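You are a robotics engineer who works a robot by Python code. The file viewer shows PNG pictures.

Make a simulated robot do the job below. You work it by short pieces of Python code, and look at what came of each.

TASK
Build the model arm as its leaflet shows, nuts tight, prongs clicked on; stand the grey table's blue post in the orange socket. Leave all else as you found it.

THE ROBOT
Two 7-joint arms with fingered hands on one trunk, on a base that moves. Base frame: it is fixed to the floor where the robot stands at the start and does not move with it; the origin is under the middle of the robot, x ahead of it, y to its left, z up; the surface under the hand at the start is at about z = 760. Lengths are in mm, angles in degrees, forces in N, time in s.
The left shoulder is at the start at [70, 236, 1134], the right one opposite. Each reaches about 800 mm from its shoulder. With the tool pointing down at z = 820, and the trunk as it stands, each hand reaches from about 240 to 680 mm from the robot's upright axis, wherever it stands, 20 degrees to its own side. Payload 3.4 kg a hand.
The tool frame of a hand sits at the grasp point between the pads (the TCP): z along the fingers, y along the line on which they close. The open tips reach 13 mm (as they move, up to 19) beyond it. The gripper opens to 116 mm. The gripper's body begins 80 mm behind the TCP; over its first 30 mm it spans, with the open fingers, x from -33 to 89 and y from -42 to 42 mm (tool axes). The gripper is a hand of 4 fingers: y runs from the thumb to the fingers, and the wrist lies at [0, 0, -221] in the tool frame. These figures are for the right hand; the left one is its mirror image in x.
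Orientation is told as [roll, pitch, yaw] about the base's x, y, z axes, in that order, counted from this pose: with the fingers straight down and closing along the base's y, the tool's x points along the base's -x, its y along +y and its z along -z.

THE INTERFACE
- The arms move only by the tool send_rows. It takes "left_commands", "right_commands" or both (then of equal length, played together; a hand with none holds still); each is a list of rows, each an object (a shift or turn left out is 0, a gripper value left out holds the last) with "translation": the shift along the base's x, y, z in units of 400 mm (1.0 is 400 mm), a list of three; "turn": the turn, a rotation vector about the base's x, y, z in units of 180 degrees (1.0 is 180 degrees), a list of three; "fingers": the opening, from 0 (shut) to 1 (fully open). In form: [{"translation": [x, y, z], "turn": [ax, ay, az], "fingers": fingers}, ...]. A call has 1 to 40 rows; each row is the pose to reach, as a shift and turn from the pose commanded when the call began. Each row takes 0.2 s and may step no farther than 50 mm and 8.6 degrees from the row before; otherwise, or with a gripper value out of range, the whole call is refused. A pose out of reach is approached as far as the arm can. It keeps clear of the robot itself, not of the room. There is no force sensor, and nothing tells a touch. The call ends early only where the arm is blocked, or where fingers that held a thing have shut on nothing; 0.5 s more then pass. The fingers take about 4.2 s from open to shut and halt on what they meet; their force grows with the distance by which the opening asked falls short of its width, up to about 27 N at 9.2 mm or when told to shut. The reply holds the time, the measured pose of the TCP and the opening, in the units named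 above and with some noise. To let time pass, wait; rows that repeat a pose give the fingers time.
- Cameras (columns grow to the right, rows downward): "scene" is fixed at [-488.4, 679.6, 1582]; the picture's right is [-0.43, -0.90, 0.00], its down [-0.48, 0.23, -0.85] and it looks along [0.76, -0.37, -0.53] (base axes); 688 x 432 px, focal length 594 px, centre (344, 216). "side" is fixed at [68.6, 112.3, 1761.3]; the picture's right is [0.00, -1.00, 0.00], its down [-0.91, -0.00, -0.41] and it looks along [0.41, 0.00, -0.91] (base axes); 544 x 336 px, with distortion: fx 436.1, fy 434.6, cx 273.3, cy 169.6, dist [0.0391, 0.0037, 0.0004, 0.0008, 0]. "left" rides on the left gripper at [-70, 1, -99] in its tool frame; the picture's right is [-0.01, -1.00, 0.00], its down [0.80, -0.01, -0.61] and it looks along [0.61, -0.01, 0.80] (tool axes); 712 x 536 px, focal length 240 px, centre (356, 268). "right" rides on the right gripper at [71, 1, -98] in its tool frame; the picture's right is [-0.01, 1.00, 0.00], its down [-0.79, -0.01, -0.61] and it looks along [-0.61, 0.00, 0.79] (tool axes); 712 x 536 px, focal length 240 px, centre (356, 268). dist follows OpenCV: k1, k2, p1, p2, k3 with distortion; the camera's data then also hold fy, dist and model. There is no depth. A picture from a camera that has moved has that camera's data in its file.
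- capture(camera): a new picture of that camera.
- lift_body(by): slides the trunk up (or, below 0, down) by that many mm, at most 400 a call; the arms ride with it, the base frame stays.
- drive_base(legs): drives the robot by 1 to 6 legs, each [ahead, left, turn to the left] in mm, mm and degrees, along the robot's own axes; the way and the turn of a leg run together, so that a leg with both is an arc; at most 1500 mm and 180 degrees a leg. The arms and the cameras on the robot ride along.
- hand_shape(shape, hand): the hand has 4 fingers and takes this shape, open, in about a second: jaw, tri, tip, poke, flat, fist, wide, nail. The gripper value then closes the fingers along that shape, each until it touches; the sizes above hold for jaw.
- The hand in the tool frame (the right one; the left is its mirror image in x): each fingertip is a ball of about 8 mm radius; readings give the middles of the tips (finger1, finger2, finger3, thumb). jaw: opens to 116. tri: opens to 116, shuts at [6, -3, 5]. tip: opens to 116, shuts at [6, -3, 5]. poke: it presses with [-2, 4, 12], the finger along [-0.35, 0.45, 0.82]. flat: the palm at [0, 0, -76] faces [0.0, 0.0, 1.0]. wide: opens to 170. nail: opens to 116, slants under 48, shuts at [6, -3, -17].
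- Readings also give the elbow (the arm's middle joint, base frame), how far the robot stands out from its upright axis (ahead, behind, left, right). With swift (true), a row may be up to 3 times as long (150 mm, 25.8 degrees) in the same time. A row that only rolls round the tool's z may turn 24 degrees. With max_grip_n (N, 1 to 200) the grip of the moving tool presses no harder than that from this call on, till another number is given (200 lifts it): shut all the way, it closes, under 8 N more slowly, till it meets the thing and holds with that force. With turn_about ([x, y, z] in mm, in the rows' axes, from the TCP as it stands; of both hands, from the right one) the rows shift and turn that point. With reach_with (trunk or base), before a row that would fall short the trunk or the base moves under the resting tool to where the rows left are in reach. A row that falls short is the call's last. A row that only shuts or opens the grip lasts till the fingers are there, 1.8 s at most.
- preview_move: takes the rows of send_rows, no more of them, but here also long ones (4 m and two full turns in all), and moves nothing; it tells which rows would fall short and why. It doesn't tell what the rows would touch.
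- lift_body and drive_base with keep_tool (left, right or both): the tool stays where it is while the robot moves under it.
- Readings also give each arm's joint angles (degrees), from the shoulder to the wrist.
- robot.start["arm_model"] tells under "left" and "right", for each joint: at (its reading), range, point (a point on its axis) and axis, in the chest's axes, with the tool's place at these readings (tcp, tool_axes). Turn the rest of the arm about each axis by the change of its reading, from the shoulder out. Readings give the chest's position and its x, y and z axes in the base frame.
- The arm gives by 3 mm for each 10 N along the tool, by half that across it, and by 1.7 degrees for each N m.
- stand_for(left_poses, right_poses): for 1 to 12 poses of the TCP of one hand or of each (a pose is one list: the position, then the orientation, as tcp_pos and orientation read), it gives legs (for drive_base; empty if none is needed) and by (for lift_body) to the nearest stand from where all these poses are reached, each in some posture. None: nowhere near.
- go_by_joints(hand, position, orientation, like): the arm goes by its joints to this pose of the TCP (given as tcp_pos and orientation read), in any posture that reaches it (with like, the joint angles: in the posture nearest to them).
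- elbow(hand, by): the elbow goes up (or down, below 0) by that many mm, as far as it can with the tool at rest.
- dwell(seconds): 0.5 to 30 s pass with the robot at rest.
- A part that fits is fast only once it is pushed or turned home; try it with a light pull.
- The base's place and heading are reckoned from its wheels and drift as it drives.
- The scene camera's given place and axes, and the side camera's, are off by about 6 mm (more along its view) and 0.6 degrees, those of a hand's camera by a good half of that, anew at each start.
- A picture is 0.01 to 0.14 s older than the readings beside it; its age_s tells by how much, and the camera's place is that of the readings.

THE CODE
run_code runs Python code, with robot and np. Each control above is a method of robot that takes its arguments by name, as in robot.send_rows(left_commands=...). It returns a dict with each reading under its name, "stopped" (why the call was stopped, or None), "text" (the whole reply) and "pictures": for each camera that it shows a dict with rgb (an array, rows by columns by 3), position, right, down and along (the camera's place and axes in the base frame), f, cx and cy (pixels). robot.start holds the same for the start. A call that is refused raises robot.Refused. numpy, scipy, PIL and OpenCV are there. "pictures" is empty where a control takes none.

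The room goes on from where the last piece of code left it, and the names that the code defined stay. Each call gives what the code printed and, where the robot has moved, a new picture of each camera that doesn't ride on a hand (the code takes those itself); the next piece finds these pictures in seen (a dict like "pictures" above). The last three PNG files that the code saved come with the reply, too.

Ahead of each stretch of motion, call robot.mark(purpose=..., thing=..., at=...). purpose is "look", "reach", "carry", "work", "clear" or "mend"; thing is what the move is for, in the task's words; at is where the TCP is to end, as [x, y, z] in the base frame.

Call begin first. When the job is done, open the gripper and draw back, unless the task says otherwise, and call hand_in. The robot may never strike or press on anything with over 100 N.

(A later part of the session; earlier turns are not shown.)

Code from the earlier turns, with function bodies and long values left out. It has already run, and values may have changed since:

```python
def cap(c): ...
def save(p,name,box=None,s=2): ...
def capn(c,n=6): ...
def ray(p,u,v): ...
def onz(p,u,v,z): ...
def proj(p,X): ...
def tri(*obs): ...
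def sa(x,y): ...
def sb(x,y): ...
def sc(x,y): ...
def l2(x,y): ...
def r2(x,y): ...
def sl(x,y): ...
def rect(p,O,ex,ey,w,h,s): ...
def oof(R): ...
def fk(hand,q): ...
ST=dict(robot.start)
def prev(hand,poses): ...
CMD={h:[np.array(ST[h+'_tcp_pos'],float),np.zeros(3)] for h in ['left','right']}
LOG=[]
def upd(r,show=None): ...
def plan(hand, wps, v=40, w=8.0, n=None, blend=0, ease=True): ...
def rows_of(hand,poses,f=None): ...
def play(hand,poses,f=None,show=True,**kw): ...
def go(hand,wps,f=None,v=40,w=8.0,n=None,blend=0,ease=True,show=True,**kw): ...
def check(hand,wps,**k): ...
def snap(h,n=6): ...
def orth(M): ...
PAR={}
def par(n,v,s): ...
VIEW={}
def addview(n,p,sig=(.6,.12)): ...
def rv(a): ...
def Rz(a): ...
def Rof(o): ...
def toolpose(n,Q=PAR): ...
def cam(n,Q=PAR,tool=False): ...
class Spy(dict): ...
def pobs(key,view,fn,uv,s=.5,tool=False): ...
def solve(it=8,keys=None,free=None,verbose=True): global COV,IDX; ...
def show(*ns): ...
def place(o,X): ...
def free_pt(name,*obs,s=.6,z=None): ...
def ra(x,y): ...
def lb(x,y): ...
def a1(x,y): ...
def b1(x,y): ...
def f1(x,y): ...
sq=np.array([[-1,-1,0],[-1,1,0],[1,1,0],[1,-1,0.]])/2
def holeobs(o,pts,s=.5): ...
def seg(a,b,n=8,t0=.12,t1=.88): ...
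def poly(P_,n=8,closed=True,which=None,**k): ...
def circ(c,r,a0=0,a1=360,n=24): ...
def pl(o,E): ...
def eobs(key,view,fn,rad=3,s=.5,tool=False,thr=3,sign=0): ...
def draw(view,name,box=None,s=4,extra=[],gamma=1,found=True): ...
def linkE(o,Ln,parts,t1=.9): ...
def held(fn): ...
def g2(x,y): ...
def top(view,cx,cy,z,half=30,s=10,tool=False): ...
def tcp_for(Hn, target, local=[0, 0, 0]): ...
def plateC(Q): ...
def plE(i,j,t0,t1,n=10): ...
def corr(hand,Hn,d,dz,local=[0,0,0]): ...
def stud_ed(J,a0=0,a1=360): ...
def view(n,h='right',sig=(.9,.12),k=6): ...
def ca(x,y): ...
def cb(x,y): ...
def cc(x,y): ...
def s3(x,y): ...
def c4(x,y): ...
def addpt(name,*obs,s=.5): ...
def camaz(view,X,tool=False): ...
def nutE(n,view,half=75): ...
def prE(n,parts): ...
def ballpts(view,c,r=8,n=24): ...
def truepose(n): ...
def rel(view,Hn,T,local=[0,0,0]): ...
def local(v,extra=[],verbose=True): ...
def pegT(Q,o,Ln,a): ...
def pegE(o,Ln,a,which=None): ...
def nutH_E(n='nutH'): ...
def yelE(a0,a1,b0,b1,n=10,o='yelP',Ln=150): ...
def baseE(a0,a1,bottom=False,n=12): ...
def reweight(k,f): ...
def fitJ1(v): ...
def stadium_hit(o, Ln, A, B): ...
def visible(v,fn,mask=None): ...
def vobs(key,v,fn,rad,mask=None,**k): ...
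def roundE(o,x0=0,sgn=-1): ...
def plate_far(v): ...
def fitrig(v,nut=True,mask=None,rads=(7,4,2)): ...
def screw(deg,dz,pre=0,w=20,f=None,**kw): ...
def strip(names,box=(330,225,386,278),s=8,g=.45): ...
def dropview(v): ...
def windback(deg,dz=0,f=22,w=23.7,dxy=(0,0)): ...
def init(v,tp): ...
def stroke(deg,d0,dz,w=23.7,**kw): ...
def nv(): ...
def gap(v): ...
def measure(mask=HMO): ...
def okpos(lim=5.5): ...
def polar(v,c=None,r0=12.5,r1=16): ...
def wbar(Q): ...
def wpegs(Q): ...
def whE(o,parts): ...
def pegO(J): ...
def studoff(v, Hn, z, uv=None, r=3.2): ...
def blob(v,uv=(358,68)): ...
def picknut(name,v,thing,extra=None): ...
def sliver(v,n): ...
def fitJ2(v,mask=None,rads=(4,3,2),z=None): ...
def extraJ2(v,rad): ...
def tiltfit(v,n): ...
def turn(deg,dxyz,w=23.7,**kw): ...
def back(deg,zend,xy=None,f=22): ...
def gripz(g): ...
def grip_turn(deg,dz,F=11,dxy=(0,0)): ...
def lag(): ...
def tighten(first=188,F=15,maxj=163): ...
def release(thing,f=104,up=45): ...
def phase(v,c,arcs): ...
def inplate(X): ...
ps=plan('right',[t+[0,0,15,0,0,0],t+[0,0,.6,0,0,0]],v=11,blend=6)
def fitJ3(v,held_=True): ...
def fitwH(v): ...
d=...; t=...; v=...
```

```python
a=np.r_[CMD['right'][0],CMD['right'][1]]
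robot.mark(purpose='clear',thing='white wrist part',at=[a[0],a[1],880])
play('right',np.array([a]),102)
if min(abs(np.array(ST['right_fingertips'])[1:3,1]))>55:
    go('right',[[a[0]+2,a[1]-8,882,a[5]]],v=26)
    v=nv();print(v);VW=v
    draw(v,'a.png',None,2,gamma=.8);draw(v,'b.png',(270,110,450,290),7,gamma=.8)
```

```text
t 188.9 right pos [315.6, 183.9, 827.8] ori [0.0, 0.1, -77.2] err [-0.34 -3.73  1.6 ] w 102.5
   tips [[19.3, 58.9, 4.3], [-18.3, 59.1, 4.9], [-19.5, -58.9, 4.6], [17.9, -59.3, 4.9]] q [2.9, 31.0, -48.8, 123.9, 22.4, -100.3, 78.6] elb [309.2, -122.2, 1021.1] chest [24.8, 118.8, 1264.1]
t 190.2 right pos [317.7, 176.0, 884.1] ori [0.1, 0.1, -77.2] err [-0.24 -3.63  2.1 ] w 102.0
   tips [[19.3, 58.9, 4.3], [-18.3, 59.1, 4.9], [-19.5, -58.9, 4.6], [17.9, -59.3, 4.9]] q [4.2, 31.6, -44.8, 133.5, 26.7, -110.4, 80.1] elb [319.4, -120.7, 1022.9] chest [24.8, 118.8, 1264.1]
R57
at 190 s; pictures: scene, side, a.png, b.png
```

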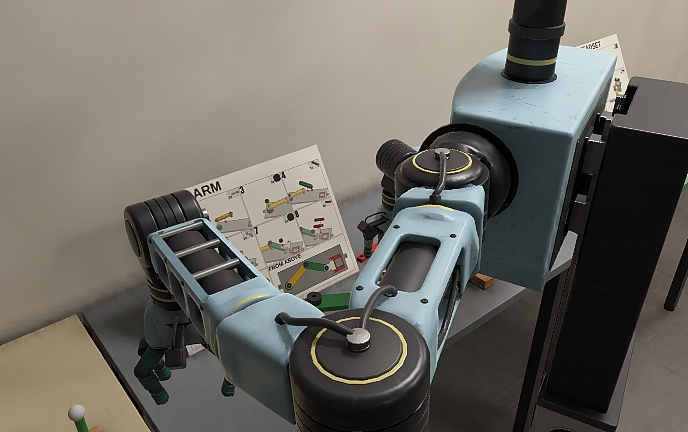

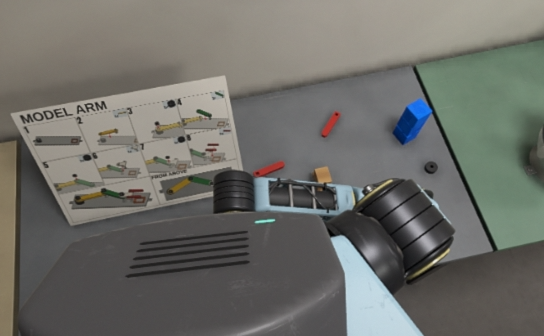

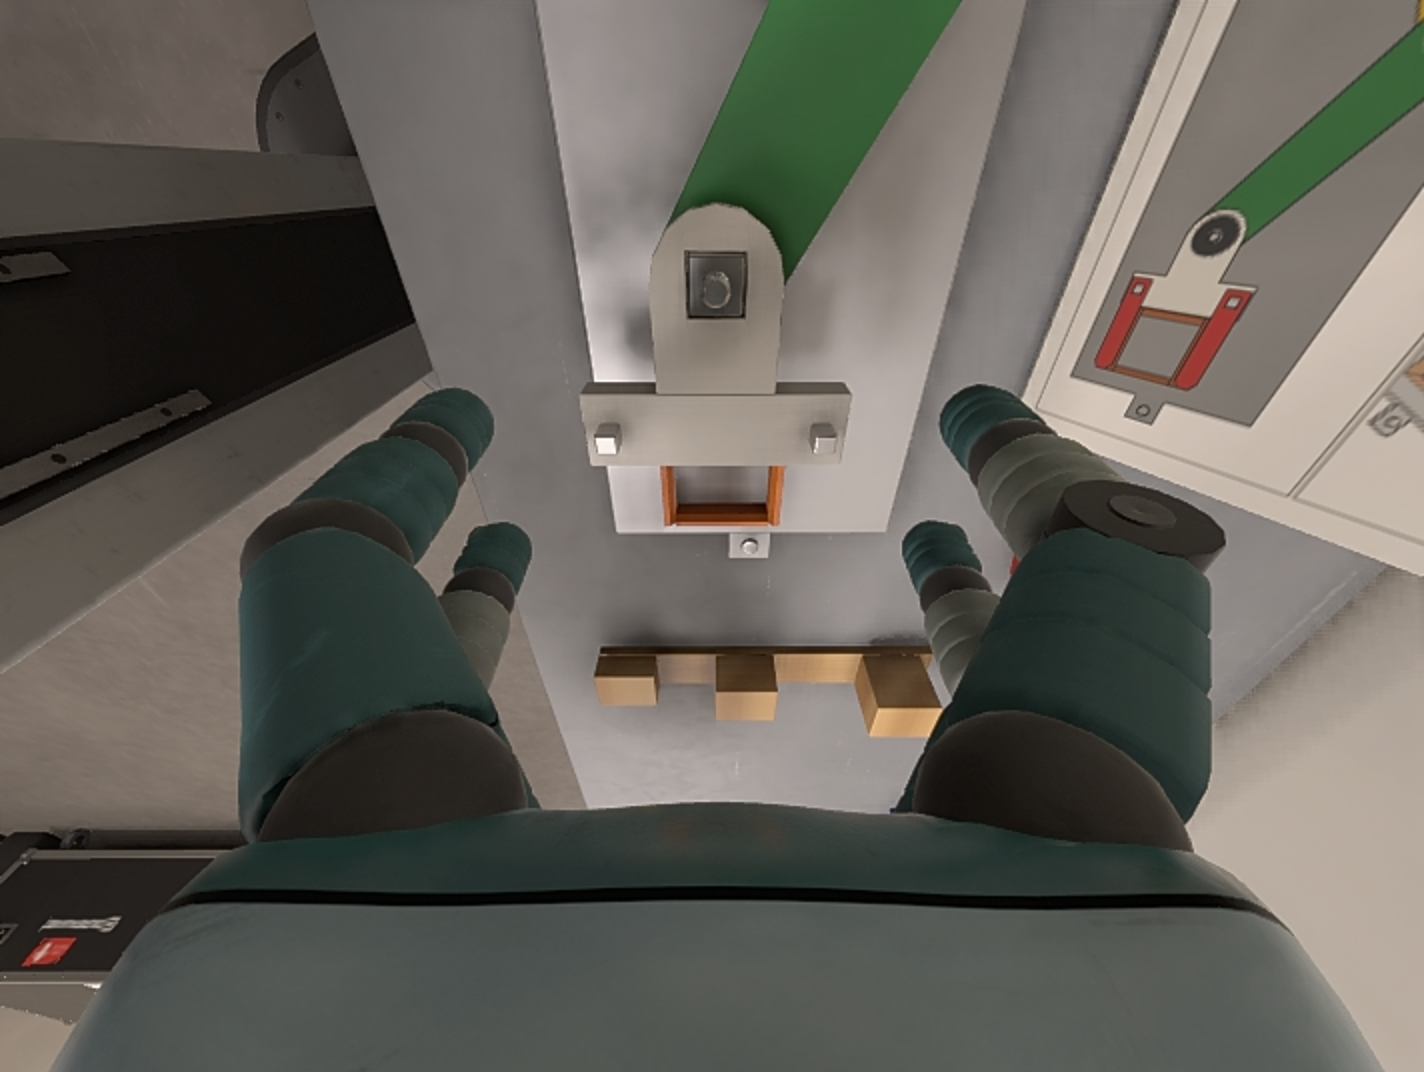

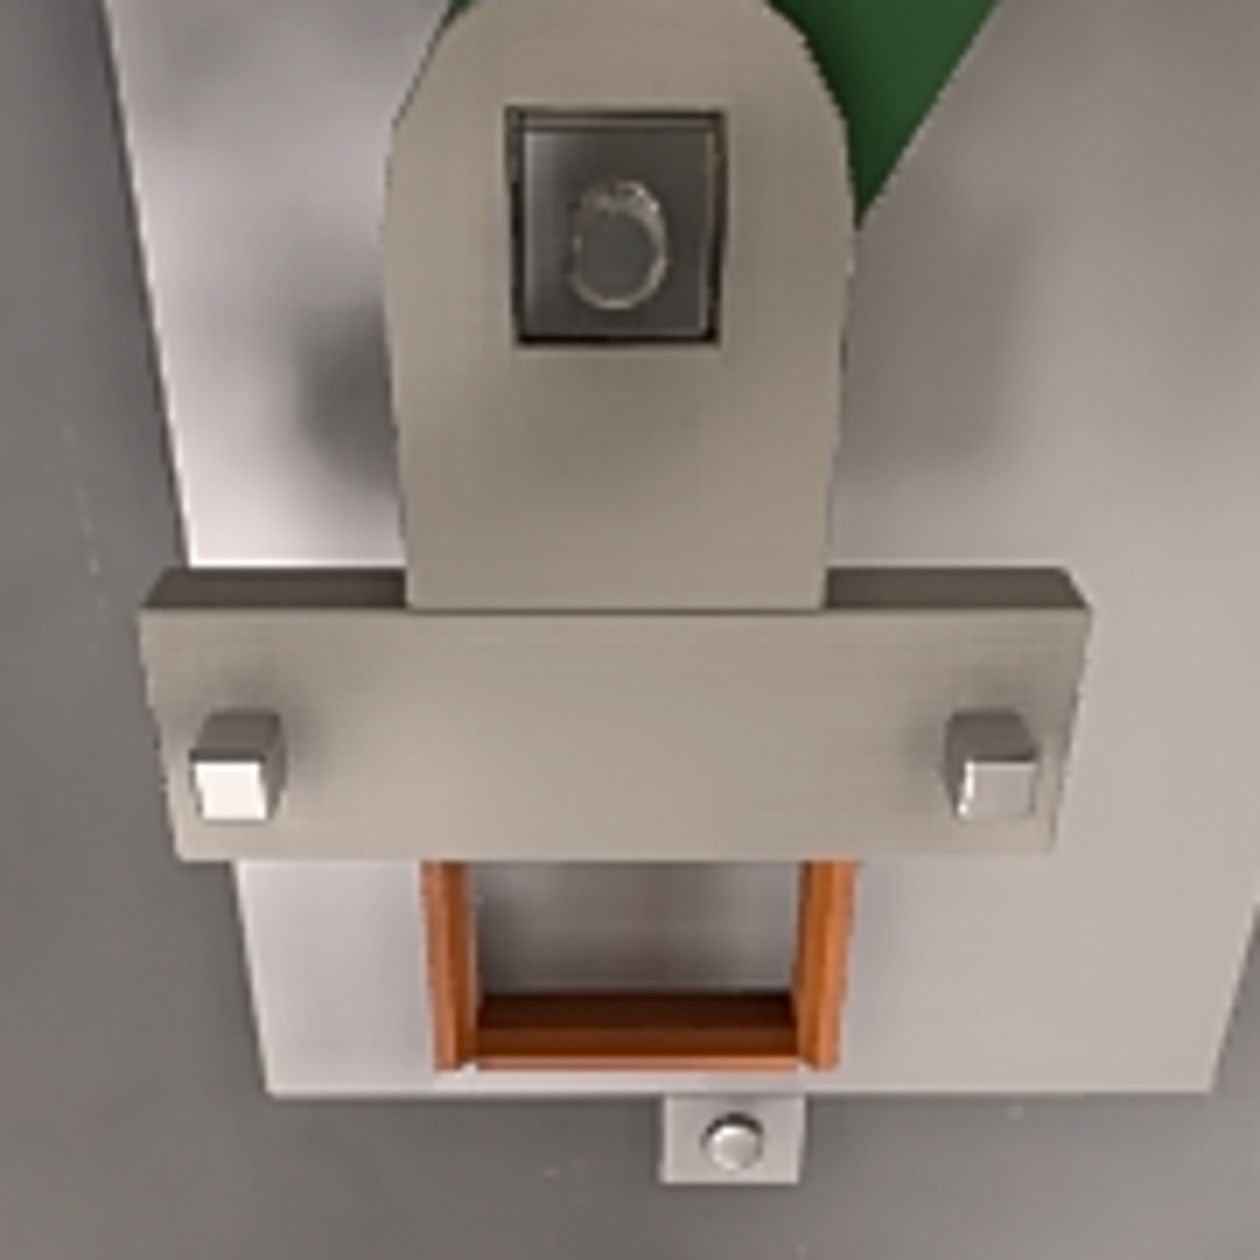

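```python
v='R57';V=VIEW[v]
def z7(P_): return np.array(P_)/7+[270,110]
par('whP',PAR['J3']+[0,0,12,.5],[.5,.5,1,1.5]);par('sock',[334,128.5,783.5,-77.5],[2,2,1.5,.2]);par('sdm',[29.5,23.5],1.5)
pobs('wb',v,lambda Q:place(Q['whP'],np.vstack([wbar(Q),wpegs(Q)])),z7([[139,610],[178,860],[1053,857],[1093,610],[232,790],[998,789]]),.4)
pobs('pc',v,lambda Q:plateC(Q)[[1,0]],z7([[269,1094],[1211,1091]]),.4)
pobs('so',v,lambda Q:place(Q['sock'],np.array([[1,-1,0],[1,1,0]])*Q['sdm'][0]),z7([[437,1070],[838,1069]]),.4)
for rad in(3,1.5):
    eobs('p1',v,plE(3,1,.55,.8),rad,s=.7);eobs('p2',v,plE(2,0,.55,.95),rad,s=.7);eobs('g',v,yelE(.6,.88,.55,.88,10,'grnS',130),rad);eobs('w',v,whE('whP','lrf'),rad)
    local(v,['whP','sock','sdm'])
show('whP','sock','sdm');print((PAR['sock'][:3]-PAR['whP'][:3])@Rz(PAR['whP'][3]),inplate(PAR['sock']))
n=PAR['nut1']
wp=[[440,-20,878,-30],[492,-265,850,24],[n[0]-1,n[1],812,30]]
if check('right',wp,v=42,w=8.4,blend=50):
    robot.mark(purpose='reach',thing='third nut',at=[n[0],n[1],775])
    go('right',wp,f=26,v=42,w=8.4,blend=50)
    v=nv();print(v)
    for rad in(7,3,1.5): eobs('n',v,nutE('nut1',v,45),rad);local(v)
    draw(v,'b.png',None,2,gamma=.8)
```

```text
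rms {}
rms {}
whP [311.54 214.33 830.61 -77.54] +- [0.13 0.28 0.38 0.14]
sock [334.15 128.96 783.32 -77.5 ] +- [0.4  0.87 1.37 0.19]
sdm [29.15 23.5 ] +- [0.35 1.5 ]
[ 88.23   3.66 -47.29] [[165.29 -16.54  14.17]]
15 rows: every row is in reach
t 194.5 right pos [519.5, -281.8, 812.8] ori [-0.1, 0.2, 30.0] err [-0.05 -2.88  0.8 ] w 26.4
   tips [[18.1, 21.0, 4.8], [-18.8, 20.3, 5.4], [-19.7, -20.5, 5.1], [17.8, -21.1, 4.0]] q [12.1, 103.7, -79.6, 89.6, 121.8, -26.6, -117.4] elb [368.8, -262.6, 1299.0] chest [24.7, 116.9, 1261.9]
R58
rms {}
rms {}
rms {}
at 195 s; pictures: scene, side, b.png
```

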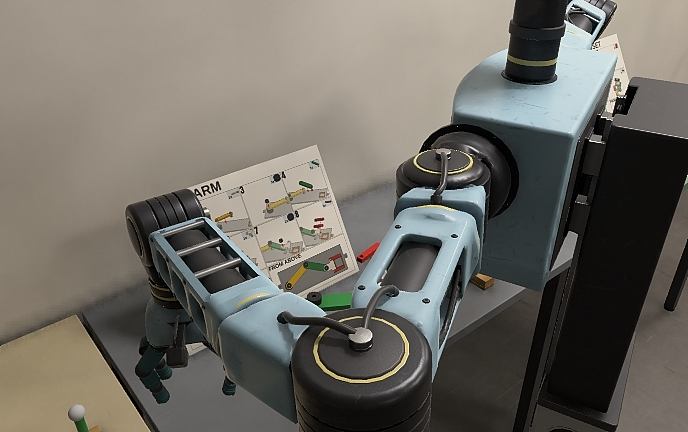

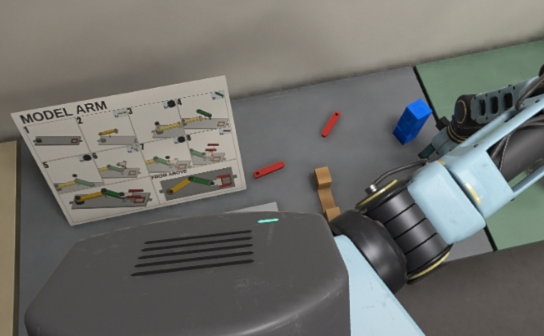

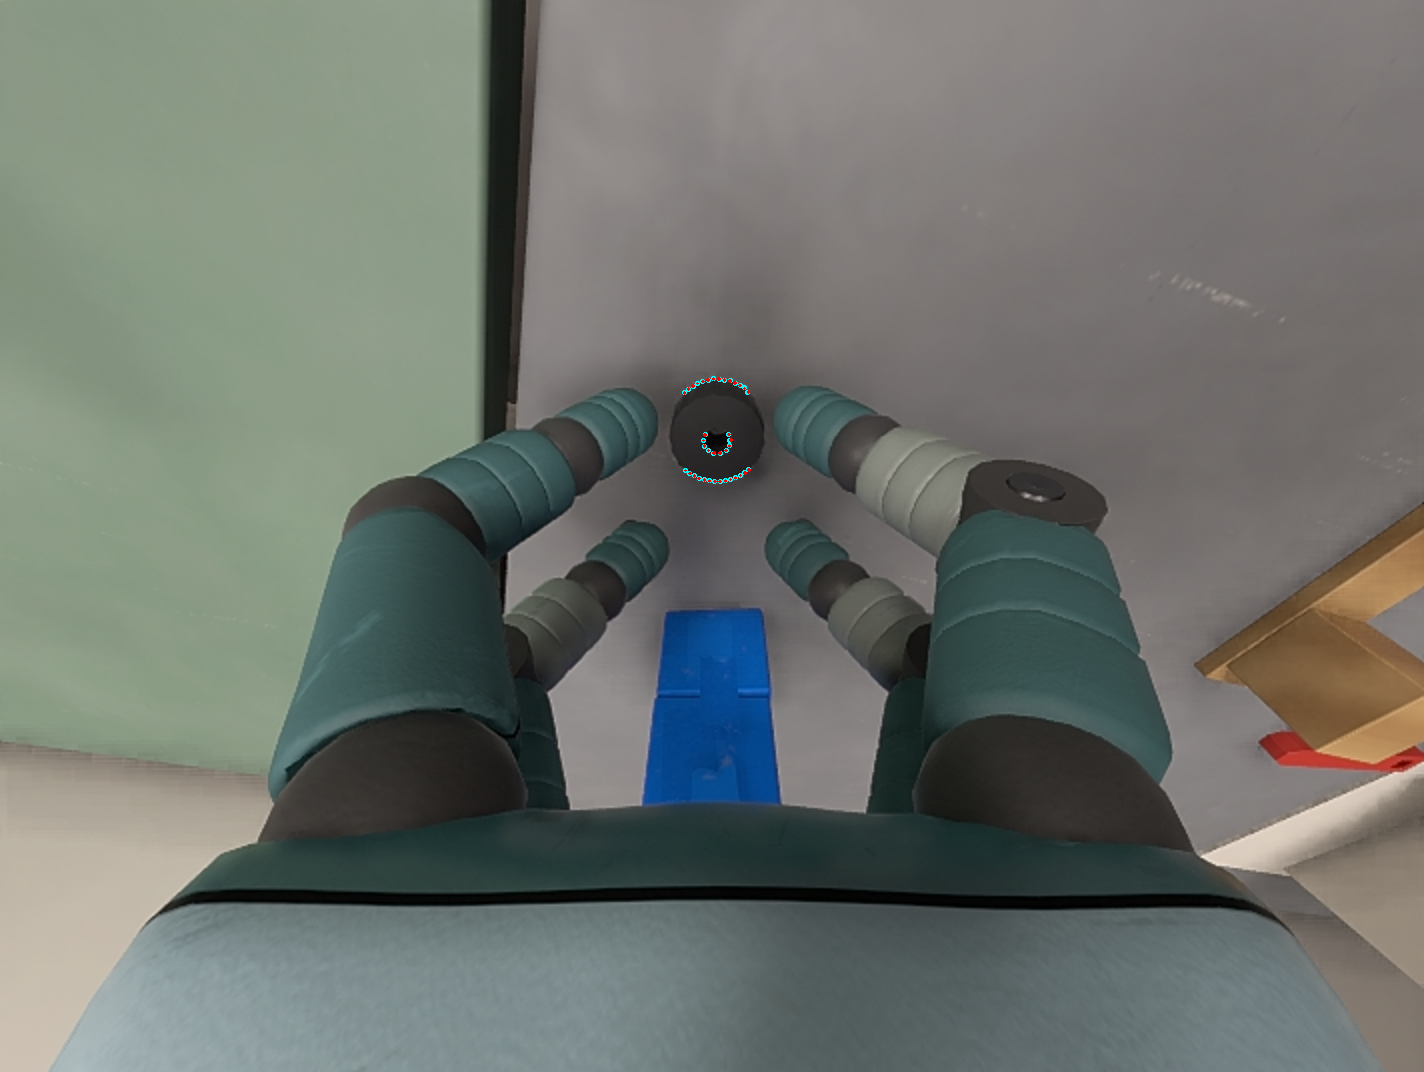

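```python
import inspect
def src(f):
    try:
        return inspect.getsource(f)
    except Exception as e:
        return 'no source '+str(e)
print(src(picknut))
print(CMD)
print({k:v for k,v in ST.items() if k not in ('pictures','text')})
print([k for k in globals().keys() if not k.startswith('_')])
```

```text
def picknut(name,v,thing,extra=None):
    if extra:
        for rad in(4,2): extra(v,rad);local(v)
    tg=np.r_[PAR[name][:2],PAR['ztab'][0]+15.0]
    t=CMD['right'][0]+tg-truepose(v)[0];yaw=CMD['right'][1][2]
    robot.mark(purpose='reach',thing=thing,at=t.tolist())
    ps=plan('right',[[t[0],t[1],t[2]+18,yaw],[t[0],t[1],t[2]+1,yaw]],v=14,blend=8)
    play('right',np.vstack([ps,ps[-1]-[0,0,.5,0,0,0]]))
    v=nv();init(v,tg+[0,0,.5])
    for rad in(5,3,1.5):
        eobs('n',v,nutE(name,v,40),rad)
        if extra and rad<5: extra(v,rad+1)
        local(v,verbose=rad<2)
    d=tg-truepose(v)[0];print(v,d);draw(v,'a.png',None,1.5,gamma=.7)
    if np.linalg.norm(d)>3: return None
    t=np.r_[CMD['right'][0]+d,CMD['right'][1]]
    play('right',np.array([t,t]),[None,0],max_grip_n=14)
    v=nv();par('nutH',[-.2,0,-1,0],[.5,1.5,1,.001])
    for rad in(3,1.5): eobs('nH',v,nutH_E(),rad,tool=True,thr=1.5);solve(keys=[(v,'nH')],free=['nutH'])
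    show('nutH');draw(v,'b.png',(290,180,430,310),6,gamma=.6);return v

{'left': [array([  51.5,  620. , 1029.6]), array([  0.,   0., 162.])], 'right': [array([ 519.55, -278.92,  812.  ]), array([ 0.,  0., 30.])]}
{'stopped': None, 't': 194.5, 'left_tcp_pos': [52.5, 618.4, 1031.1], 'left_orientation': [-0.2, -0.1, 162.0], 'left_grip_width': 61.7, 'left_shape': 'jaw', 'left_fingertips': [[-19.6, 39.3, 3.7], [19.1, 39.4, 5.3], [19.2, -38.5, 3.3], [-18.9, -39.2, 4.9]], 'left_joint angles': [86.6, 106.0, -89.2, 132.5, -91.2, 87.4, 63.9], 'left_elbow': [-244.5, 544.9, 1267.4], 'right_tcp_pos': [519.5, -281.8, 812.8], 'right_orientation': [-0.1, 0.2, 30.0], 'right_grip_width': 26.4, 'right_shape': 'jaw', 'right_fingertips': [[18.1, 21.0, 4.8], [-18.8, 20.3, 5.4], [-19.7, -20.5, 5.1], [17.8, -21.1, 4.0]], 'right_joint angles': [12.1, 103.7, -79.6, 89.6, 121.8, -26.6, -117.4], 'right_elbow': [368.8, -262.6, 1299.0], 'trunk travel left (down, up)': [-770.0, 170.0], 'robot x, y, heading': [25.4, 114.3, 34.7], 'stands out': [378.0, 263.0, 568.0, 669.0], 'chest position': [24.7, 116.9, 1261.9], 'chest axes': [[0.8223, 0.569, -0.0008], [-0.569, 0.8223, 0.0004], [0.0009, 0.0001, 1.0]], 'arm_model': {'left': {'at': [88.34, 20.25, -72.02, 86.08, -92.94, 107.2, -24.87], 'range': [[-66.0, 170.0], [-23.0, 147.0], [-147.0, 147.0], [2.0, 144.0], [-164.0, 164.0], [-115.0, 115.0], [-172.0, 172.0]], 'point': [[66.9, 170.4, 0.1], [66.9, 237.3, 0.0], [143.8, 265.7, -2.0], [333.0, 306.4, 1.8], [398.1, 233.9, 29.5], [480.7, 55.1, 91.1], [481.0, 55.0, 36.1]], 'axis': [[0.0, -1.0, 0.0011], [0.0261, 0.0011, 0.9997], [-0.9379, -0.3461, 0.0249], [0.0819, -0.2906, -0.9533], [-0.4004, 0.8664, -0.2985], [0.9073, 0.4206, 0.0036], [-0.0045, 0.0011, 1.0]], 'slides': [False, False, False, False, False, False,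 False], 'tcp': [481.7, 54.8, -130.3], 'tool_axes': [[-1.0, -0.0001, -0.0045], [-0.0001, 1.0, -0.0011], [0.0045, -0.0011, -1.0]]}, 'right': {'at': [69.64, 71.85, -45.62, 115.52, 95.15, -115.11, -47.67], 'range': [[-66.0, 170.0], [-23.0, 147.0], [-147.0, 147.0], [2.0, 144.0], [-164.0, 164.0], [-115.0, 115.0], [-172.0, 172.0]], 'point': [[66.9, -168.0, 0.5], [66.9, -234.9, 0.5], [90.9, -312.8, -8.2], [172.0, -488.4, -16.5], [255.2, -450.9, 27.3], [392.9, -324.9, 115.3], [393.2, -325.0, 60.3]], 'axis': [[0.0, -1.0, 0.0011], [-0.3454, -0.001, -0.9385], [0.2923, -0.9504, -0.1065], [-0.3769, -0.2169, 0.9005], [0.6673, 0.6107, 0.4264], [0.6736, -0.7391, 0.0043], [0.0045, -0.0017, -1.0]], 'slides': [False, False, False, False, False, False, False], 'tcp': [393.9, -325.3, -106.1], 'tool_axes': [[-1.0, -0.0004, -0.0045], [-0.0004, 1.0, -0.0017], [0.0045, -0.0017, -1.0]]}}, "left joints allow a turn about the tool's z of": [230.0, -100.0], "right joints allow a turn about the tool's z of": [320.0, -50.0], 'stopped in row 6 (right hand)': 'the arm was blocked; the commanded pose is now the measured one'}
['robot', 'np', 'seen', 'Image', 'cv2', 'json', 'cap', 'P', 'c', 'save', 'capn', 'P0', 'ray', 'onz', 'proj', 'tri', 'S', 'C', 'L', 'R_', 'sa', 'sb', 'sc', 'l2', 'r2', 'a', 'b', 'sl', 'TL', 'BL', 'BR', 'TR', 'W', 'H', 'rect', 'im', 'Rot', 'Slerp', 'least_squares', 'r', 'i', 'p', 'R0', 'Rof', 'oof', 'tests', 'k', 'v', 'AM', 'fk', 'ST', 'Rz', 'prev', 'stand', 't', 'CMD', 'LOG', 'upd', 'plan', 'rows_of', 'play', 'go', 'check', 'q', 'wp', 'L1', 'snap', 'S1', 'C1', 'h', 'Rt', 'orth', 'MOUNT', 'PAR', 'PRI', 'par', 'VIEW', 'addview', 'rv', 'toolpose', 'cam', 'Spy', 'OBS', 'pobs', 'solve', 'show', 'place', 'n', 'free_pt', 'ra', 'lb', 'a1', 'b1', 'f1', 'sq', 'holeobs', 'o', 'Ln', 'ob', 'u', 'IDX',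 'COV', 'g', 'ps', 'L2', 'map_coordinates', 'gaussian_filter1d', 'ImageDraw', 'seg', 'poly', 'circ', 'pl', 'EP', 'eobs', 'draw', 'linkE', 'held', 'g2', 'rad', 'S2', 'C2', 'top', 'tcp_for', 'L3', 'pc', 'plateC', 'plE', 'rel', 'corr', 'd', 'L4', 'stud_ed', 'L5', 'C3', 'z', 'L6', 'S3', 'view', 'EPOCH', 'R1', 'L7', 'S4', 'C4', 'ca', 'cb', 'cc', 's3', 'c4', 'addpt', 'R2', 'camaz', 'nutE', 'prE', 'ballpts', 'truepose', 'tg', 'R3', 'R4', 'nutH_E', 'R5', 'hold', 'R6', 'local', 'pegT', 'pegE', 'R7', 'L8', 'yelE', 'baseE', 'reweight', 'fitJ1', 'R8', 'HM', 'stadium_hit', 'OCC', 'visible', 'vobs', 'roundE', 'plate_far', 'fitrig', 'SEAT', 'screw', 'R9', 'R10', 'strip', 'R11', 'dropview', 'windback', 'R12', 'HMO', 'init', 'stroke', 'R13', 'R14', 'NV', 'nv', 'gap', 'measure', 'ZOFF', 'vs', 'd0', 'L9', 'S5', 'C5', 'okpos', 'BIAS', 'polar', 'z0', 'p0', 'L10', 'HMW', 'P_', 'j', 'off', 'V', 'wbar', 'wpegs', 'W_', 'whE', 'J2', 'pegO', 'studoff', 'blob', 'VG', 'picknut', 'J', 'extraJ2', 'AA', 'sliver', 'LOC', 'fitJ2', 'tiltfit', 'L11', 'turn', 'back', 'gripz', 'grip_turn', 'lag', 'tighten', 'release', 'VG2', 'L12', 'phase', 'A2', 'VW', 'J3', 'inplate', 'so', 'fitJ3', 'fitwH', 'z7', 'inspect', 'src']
at 195 s; pictures: none, as the robot has not moved
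```

```python
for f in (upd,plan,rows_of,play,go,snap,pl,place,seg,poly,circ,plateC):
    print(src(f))
draw('R58','a.png',None,1.5,gamma=.7)
print(truepose('R58')[0])
print(PAR['nutH'],[ (k,PAR[k].round(1).tolist()) for k in PAR if k.startswith('nutHR')])
draw('R57','b.png',None,1.5,gamma=.7)
draw('R56','c.png',None,1.5,gamma=.7)
```

```text
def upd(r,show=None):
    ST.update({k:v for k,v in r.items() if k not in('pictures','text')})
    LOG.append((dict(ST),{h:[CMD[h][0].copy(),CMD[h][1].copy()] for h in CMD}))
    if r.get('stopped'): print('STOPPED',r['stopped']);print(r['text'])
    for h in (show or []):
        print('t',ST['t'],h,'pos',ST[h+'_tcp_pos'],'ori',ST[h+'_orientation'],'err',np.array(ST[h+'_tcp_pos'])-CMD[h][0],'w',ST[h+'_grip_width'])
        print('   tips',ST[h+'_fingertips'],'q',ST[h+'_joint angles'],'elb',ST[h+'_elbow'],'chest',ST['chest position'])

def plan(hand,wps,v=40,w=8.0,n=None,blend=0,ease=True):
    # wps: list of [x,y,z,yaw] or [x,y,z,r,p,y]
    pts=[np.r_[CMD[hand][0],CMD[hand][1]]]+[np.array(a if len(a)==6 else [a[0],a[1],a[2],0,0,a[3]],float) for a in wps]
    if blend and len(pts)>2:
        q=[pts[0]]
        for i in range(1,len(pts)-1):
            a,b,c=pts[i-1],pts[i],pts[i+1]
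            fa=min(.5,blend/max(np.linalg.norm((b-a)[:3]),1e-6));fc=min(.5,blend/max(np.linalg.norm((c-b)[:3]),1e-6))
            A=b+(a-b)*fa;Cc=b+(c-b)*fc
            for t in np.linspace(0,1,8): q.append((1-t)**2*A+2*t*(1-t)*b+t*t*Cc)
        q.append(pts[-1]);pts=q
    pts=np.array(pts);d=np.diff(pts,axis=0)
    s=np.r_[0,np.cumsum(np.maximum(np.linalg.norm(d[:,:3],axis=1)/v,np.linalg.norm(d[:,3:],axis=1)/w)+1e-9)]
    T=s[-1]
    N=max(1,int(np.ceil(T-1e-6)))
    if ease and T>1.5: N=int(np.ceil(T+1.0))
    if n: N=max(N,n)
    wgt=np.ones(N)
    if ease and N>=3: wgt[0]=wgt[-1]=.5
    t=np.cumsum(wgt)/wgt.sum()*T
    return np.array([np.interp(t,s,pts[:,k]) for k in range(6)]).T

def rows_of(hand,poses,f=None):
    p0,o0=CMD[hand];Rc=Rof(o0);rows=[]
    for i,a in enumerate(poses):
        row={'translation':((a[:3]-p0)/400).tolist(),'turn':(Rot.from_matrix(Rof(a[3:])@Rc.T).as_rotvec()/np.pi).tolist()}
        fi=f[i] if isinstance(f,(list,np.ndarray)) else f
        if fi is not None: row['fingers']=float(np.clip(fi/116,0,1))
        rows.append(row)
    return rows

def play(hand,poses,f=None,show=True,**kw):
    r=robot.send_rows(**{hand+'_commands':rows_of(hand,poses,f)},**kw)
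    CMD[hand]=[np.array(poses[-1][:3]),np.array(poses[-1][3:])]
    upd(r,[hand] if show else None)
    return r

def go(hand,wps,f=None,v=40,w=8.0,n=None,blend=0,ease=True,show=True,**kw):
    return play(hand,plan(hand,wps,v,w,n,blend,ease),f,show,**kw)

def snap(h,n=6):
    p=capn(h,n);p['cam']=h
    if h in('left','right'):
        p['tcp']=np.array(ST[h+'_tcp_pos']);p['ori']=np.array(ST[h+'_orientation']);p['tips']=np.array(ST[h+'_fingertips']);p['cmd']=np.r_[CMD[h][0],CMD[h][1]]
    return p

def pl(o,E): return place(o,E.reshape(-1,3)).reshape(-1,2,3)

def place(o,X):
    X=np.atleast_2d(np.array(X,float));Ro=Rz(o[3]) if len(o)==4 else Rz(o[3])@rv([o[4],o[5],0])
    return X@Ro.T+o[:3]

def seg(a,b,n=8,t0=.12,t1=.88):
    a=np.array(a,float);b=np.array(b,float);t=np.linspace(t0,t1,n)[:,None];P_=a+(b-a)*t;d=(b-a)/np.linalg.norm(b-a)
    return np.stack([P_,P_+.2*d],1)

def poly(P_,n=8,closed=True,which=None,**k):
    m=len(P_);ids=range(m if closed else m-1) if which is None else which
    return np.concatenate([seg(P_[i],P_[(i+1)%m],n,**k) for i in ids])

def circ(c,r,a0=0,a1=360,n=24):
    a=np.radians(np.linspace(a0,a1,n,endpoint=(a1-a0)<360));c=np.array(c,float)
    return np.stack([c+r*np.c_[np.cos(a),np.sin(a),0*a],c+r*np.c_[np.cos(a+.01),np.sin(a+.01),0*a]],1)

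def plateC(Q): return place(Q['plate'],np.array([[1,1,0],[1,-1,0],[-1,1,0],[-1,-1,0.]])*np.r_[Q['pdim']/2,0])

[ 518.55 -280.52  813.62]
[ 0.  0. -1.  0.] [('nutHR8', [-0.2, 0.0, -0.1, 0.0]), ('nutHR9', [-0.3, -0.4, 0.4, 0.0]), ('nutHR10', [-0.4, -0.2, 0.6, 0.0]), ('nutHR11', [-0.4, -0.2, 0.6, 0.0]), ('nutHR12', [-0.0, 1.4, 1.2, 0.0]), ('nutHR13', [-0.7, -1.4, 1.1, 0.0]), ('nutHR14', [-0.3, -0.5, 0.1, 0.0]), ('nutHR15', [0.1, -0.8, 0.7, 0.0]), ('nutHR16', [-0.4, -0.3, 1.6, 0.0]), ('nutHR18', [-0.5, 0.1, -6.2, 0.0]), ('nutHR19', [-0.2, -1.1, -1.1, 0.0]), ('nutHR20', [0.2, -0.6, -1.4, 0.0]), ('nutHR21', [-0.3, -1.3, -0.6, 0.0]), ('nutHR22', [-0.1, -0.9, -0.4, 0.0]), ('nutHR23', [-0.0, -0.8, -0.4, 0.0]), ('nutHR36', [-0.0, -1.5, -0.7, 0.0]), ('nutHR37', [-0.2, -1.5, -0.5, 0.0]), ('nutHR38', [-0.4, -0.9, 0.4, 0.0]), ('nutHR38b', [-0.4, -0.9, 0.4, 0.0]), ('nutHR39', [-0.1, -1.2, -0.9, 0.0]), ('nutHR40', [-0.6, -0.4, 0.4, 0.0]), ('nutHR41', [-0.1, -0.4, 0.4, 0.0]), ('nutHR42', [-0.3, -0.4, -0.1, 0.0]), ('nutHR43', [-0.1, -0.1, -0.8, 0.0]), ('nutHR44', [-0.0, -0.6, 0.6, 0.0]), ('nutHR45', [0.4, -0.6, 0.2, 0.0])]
at 195 s; pictures: a.png, b.png, c.png
```

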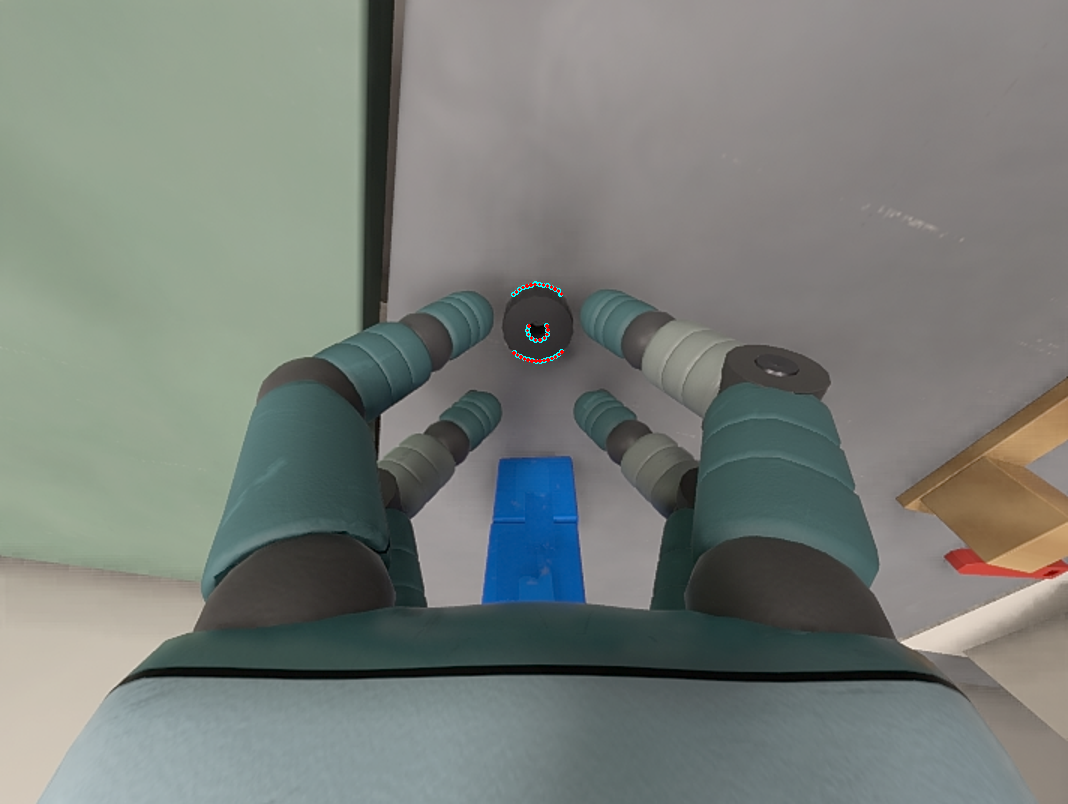

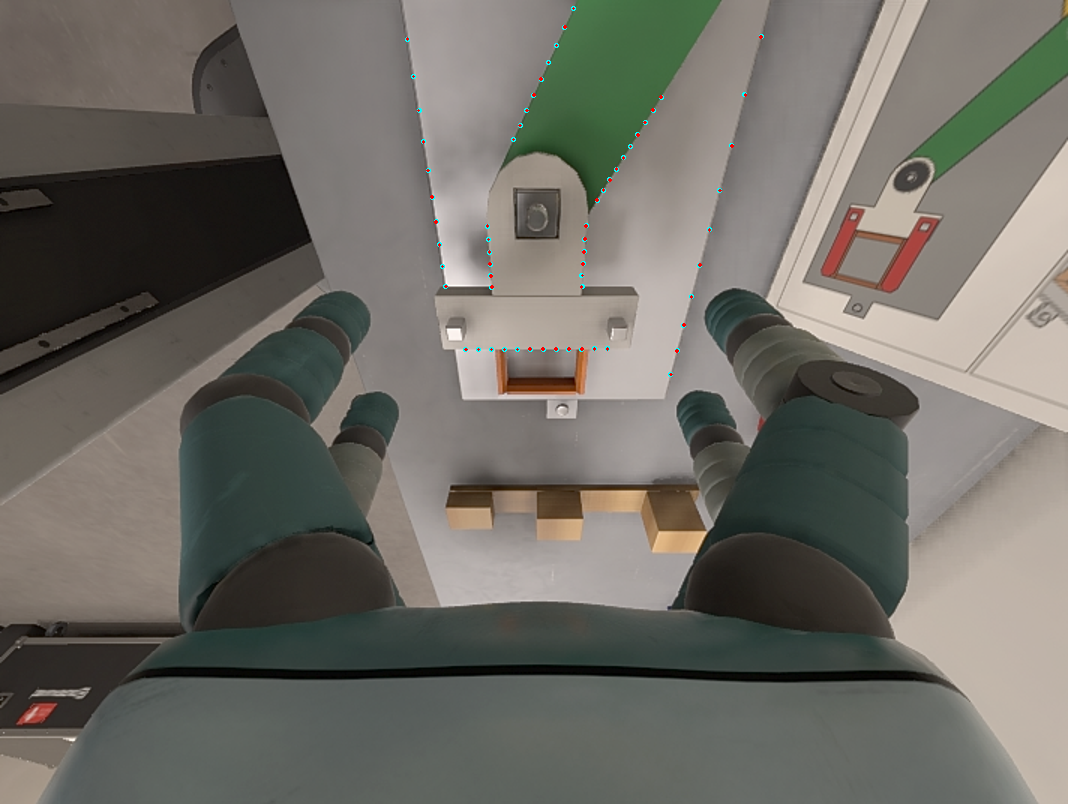

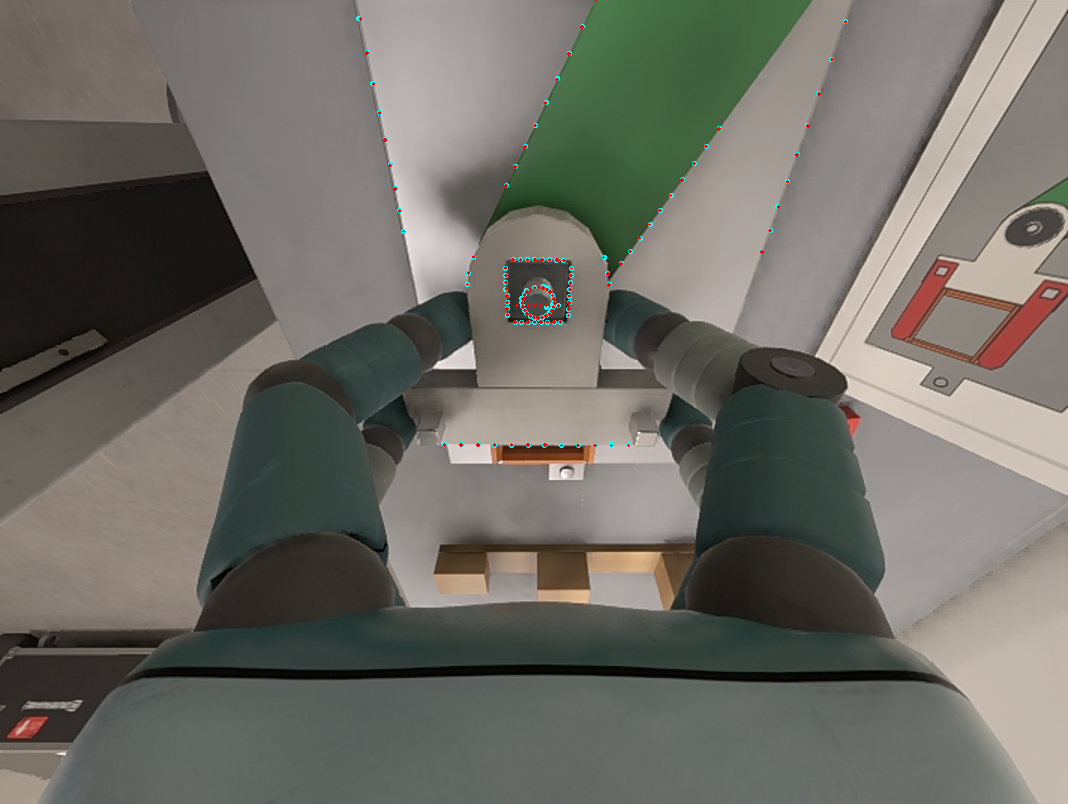

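```python
def picknut(name,v,thing,F=10.5):
    tg=np.r_[PAR[name][:2],PAR['ztab'][0]+15.0]
    t=CMD['right'][0]+tg-truepose(v)[0];yaw=CMD['right'][1][2]
    robot.mark(purpose='reach',thing=thing,at=t.tolist())
    ps=plan('right',[[t[0],t[1],t[2]+18,yaw],[t[0],t[1],t[2]+1,yaw]],v=14,blend=8)
    play('right',np.vstack([ps,ps[-1]-[0,0,.5,0,0,0]]))
    v=nv();init(v,tg+[0,0,.5])
    for rad in(5,3,1.5):
        eobs('n',v,nutE(name,v,40),rad)
        local(v,verbose=rad<2)
    d=tg-truepose(v)[0];print(v,d);draw(v,'a.png',None,1.5,gamma=.7)
    if np.linalg.norm(d)>3: return None
    t=np.r_[CMD['right'][0]+d,CMD['right'][1]]
    play('right',np.array([t,t]),[None,0],max_grip_n=F)
    v=nv();par('nutH',[-.2,0,-1,0],[.5,1.5,1,.001])
    for rad in(3,1.5): eobs('nH',v,nutH_E(),rad,tool=True,thr=1.5);solve(keys=[(v,'nH')],free=['nutH'])
    show('nutH');draw(v,'b.png',(290,180,430,310),6,gamma=.6);return v
VG3=picknut('nut1','R58','third nut')
if VG3: tiltfit(VG3,'nutH')
```

```text
t 195.8 right pos [521.1, -281.1, 775.3] ori [-0.1, 0.3, 30.0] err [-0.46 -3.78  1.04] w 26.4
   tips [[18.1, 21.0, 4.8], [-18.8, 20.3, 5.4], [-19.7, -20.5, 5.1], [17.8, -21.1, 4.0]] q [11.6, 96.3, -80.0, 82.9, 120.7, -25.5, -117.5] elb [376.7, -260.2, 1264.1] chest [24.8, 116.8, 1261.9]
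rms {}
R59 [ 0.43 -0.17 -1.  ]
t 197.8 right pos [521.7, -279.4, 774.3] ori [-0.1, 0.2, 30.0] err [-0.28 -1.91  1.04] w 2.2
   tips [[18.8, 8.3, 3.4], [-18.4, 6.7, 4.3], [-19.6, -6.9, 4.2], [19.3, -6.6, 4.7]] q [11.6, 96.0, -79.9, 82.7, 120.4, -25.5, -117.2] elb [378.6, -259.0, 1263.0] chest [24.7, 116.8, 1261.9]
rms {}
rms {}
nutH [-0.85  0.48  0.25  0.  ] +- [0.29 0.06 0.38 0.  ]
nt [-2.06  0.42  2.03  0.    0.38  1.43] +- [0.17 0.03 0.26 0.   0.52 1.  ]
at 198 s; pictures: scene, side, a.png, b.png
```

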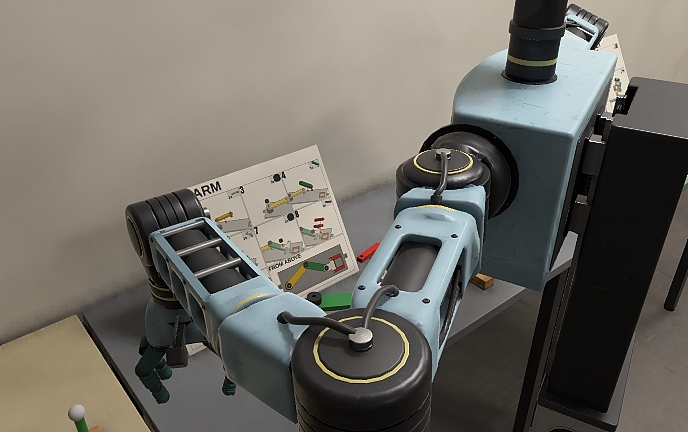

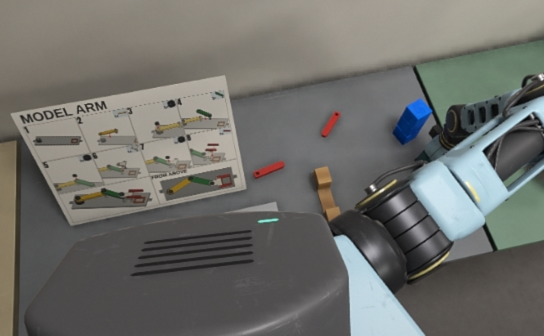

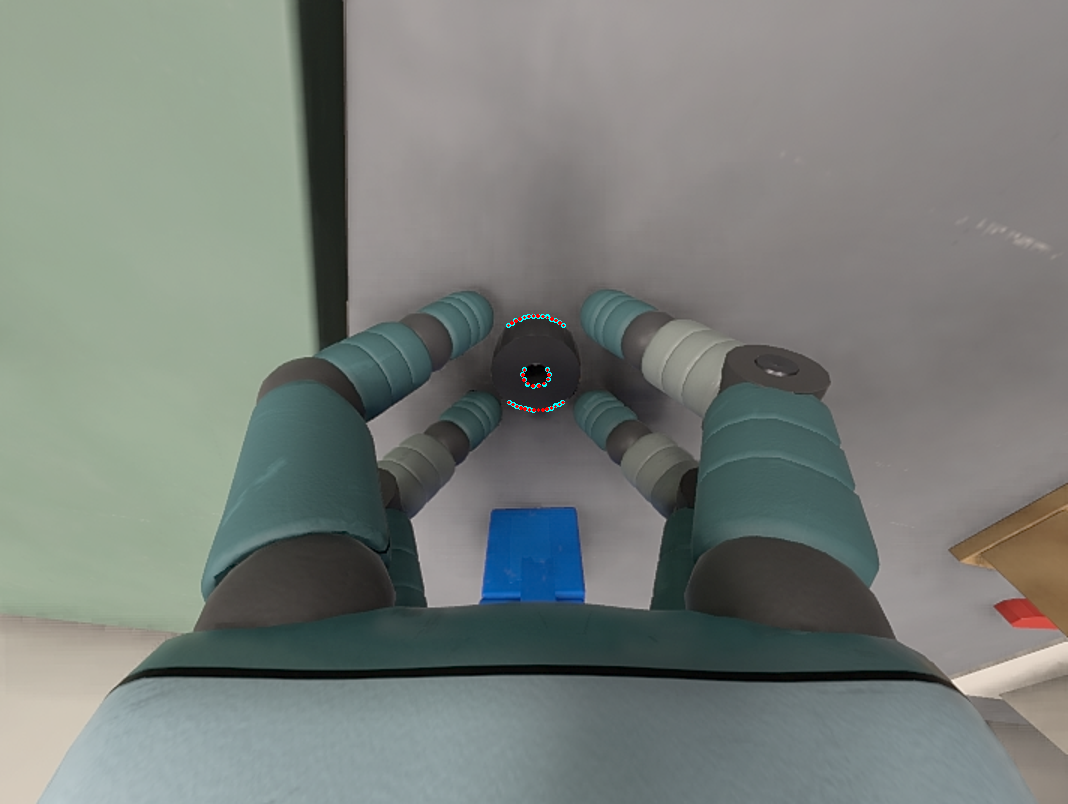

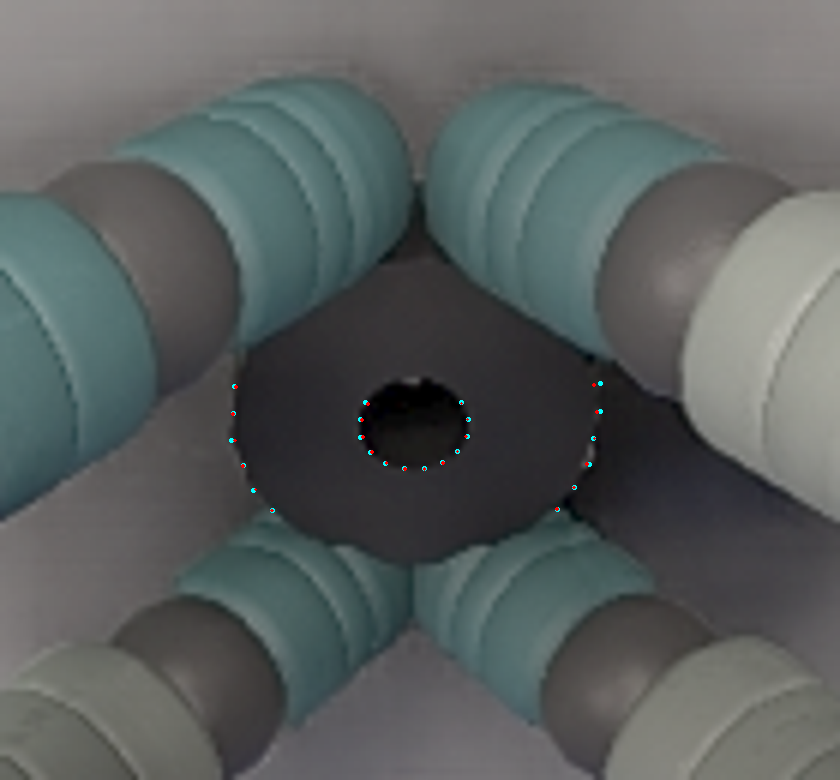

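```python
p=CMD['right'][0]
SEAT=lambda:PAR['J3']+[0,0,11.8,0]
ZOFF=2.0
T3=np.array([311.45-1.5,214.1+1.7])
wp=[[p[0],p[1],812,30],[485,-215,872,42],[370,70,885,125],[T3[0],T3[1],885,183],[T3[0],T3[1],861,183]]
ps=plan('right',wp,v=40,w=8.2,blend=30)
print(np.round(ps[:,[0,1,2,5]],0))
r=robot.preview_move(right_commands=rows_of('right',ps));print(r['text'])
print([ (np.round(l[1]['right'][0]).tolist(),round(l[1]['right'][1][2]),l[0]['right_joint angles']) for l in LOG[-9:]])
```

```text
[[ 522. -277.  793.   30.]
 [ 513. -262.  827.   33.]
 [ 497. -236.  852.   38.]
 [ 482. -206.  870.   45.]
 [ 470. -177.  874.   53.]
 [ 459. -150.  875.   61.]
 [ 448. -122.  876.   69.]
 [ 436.  -94.  877.   77.]
 [ 425.  -67.  879.   85.]
 [ 414.  -39.  880.   93.]
 [ 403.  -11.  881.  101.]
 [ 392.   16.  883.  109.]
 [ 381.   44.  884.  117.]
 [ 370.   69.  885.  125.]
 [ 361.   91.  885.  134.]
 [ 353.  112.  885.  142.]
 [ 344.  132.  885.  150.]
 [ 336.  152.  885.  158.]
 [ 328.  172.  885.  166.]
 [ 319.  193.  885.  174.]
 [ 311.  213.  879.  182.]
 [ 310.  216.  861.  183.]]
every row is in reach
right fingertips at the last pose, as now bent (base frame): [[329.0, 205.0, 858.0], [291.0, 205.0, 858.0], [290.0, 219.0, 858.0], [328.0, 221.0, 858.0]]
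[([317.0, 186.0, 842.0], -77, [3.5, 31.2, -47.9, 126.4, 23.6, -103.0, 79.0]), ([316.0, 187.0, 840.0], -77, [3.2, 31.2, -48.2, 126.2, 23.2, -102.6, 79.1]), ([316.0, 188.0, 835.0], -77, [3.2, 31.1, -48.3, 125.3, 23.1, -101.8, 78.8]), ([316.0, 188.0, 826.0], -77, [3.0, 31.0, -48.7, 124.1, 22.5, -100.6, 78.6]), ([316.0, 188.0, 826.0], -77, [2.9, 31.0, -48.8, 123.9, 22.4, -100.3, 78.6]), ([318.0, 180.0, 882.0], -77, [4.2, 31.6, -44.8, 133.5, 26.7, -110.4, 80.1]), ([520.0, -279.0, 812.0], 30, [12.1, 103.7, -79.6, 89.6, 121.8, -26.6, -117.4]), ([522.0, -277.0, 774.0], 30, [11.6, 96.3, -80.0, 82.9, 120.7, -25.5, -117.5]), ([522.0, -277.0, 773.0], 30, [11.6, 96.0, -79.9, 82.7, 120.4, -25.5, -117.2])]
at 198 s; pictures: scene, side
```

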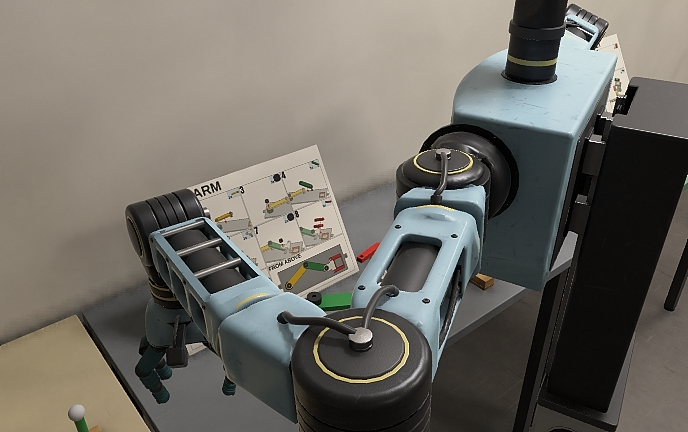

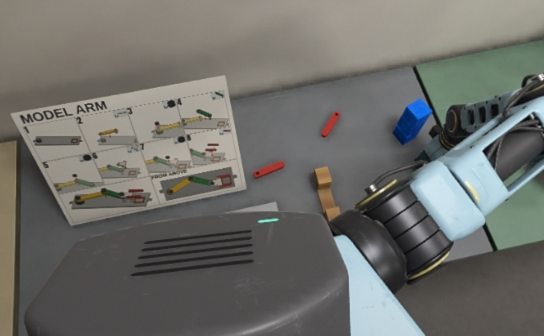

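```python
wp=[[p[0],p[1],812,30],[485,-215,872,42],[370,70,885,125],[T3[0],T3[1],885,183],[T3[0],T3[1],868,183]]
ps=plan('right',wp,v=40,w=8.2,blend=30)
ps=np.vstack([np.r_[p[:2],781,0,0,30],ps,ps[-1]-[0,0,7,0,0,0],ps[-1]-[0,0,9,0,0,0]])
robot.mark(purpose='carry',thing='third nut',at=[T3[0],T3[1],850])
play('right',ps)
v=nv();print(v,truepose(v)[0])
draw(v,'a.png',None,1.8,gamma=.7,extra=[(whE('whP','lrfLR')(PAR)[:,0],False),(roundE('whP')(PAR)[:,0],False),(yelE(.1,.9,.1,.9,10,'grnS',130)(PAR)[:,0],False),(plE(3,1,.1,.95,20)(PAR)[:,0],False),(plE(2,0,.1,.95,20)(PAR)[:,0],False),(plE(0,1,.1,.95,10)(PAR)[:,0],False)])
```

```text
t 204.0 right pos [310.0, 212.9, 860.1] ori [-0.1, -0.1, -177.0] err [ 0.05 -2.9   1.1 ] w 0.4
   tips [[18.8, 8.3, 3.4], [-18.4, 6.7, 4.3], [-19.6, -6.9, 4.2], [19.3, -6.6, 4.7]] q [37.8, 37.9, -78.2, 124.3, 44.3, -93.5, -157.8] elb [419.8, -72.0, 1081.8] chest [26.2, 118.4, 1264.4]
R61 [311.3  214.9  860.44]
at 204 s; pictures: scene, side, a.png
```

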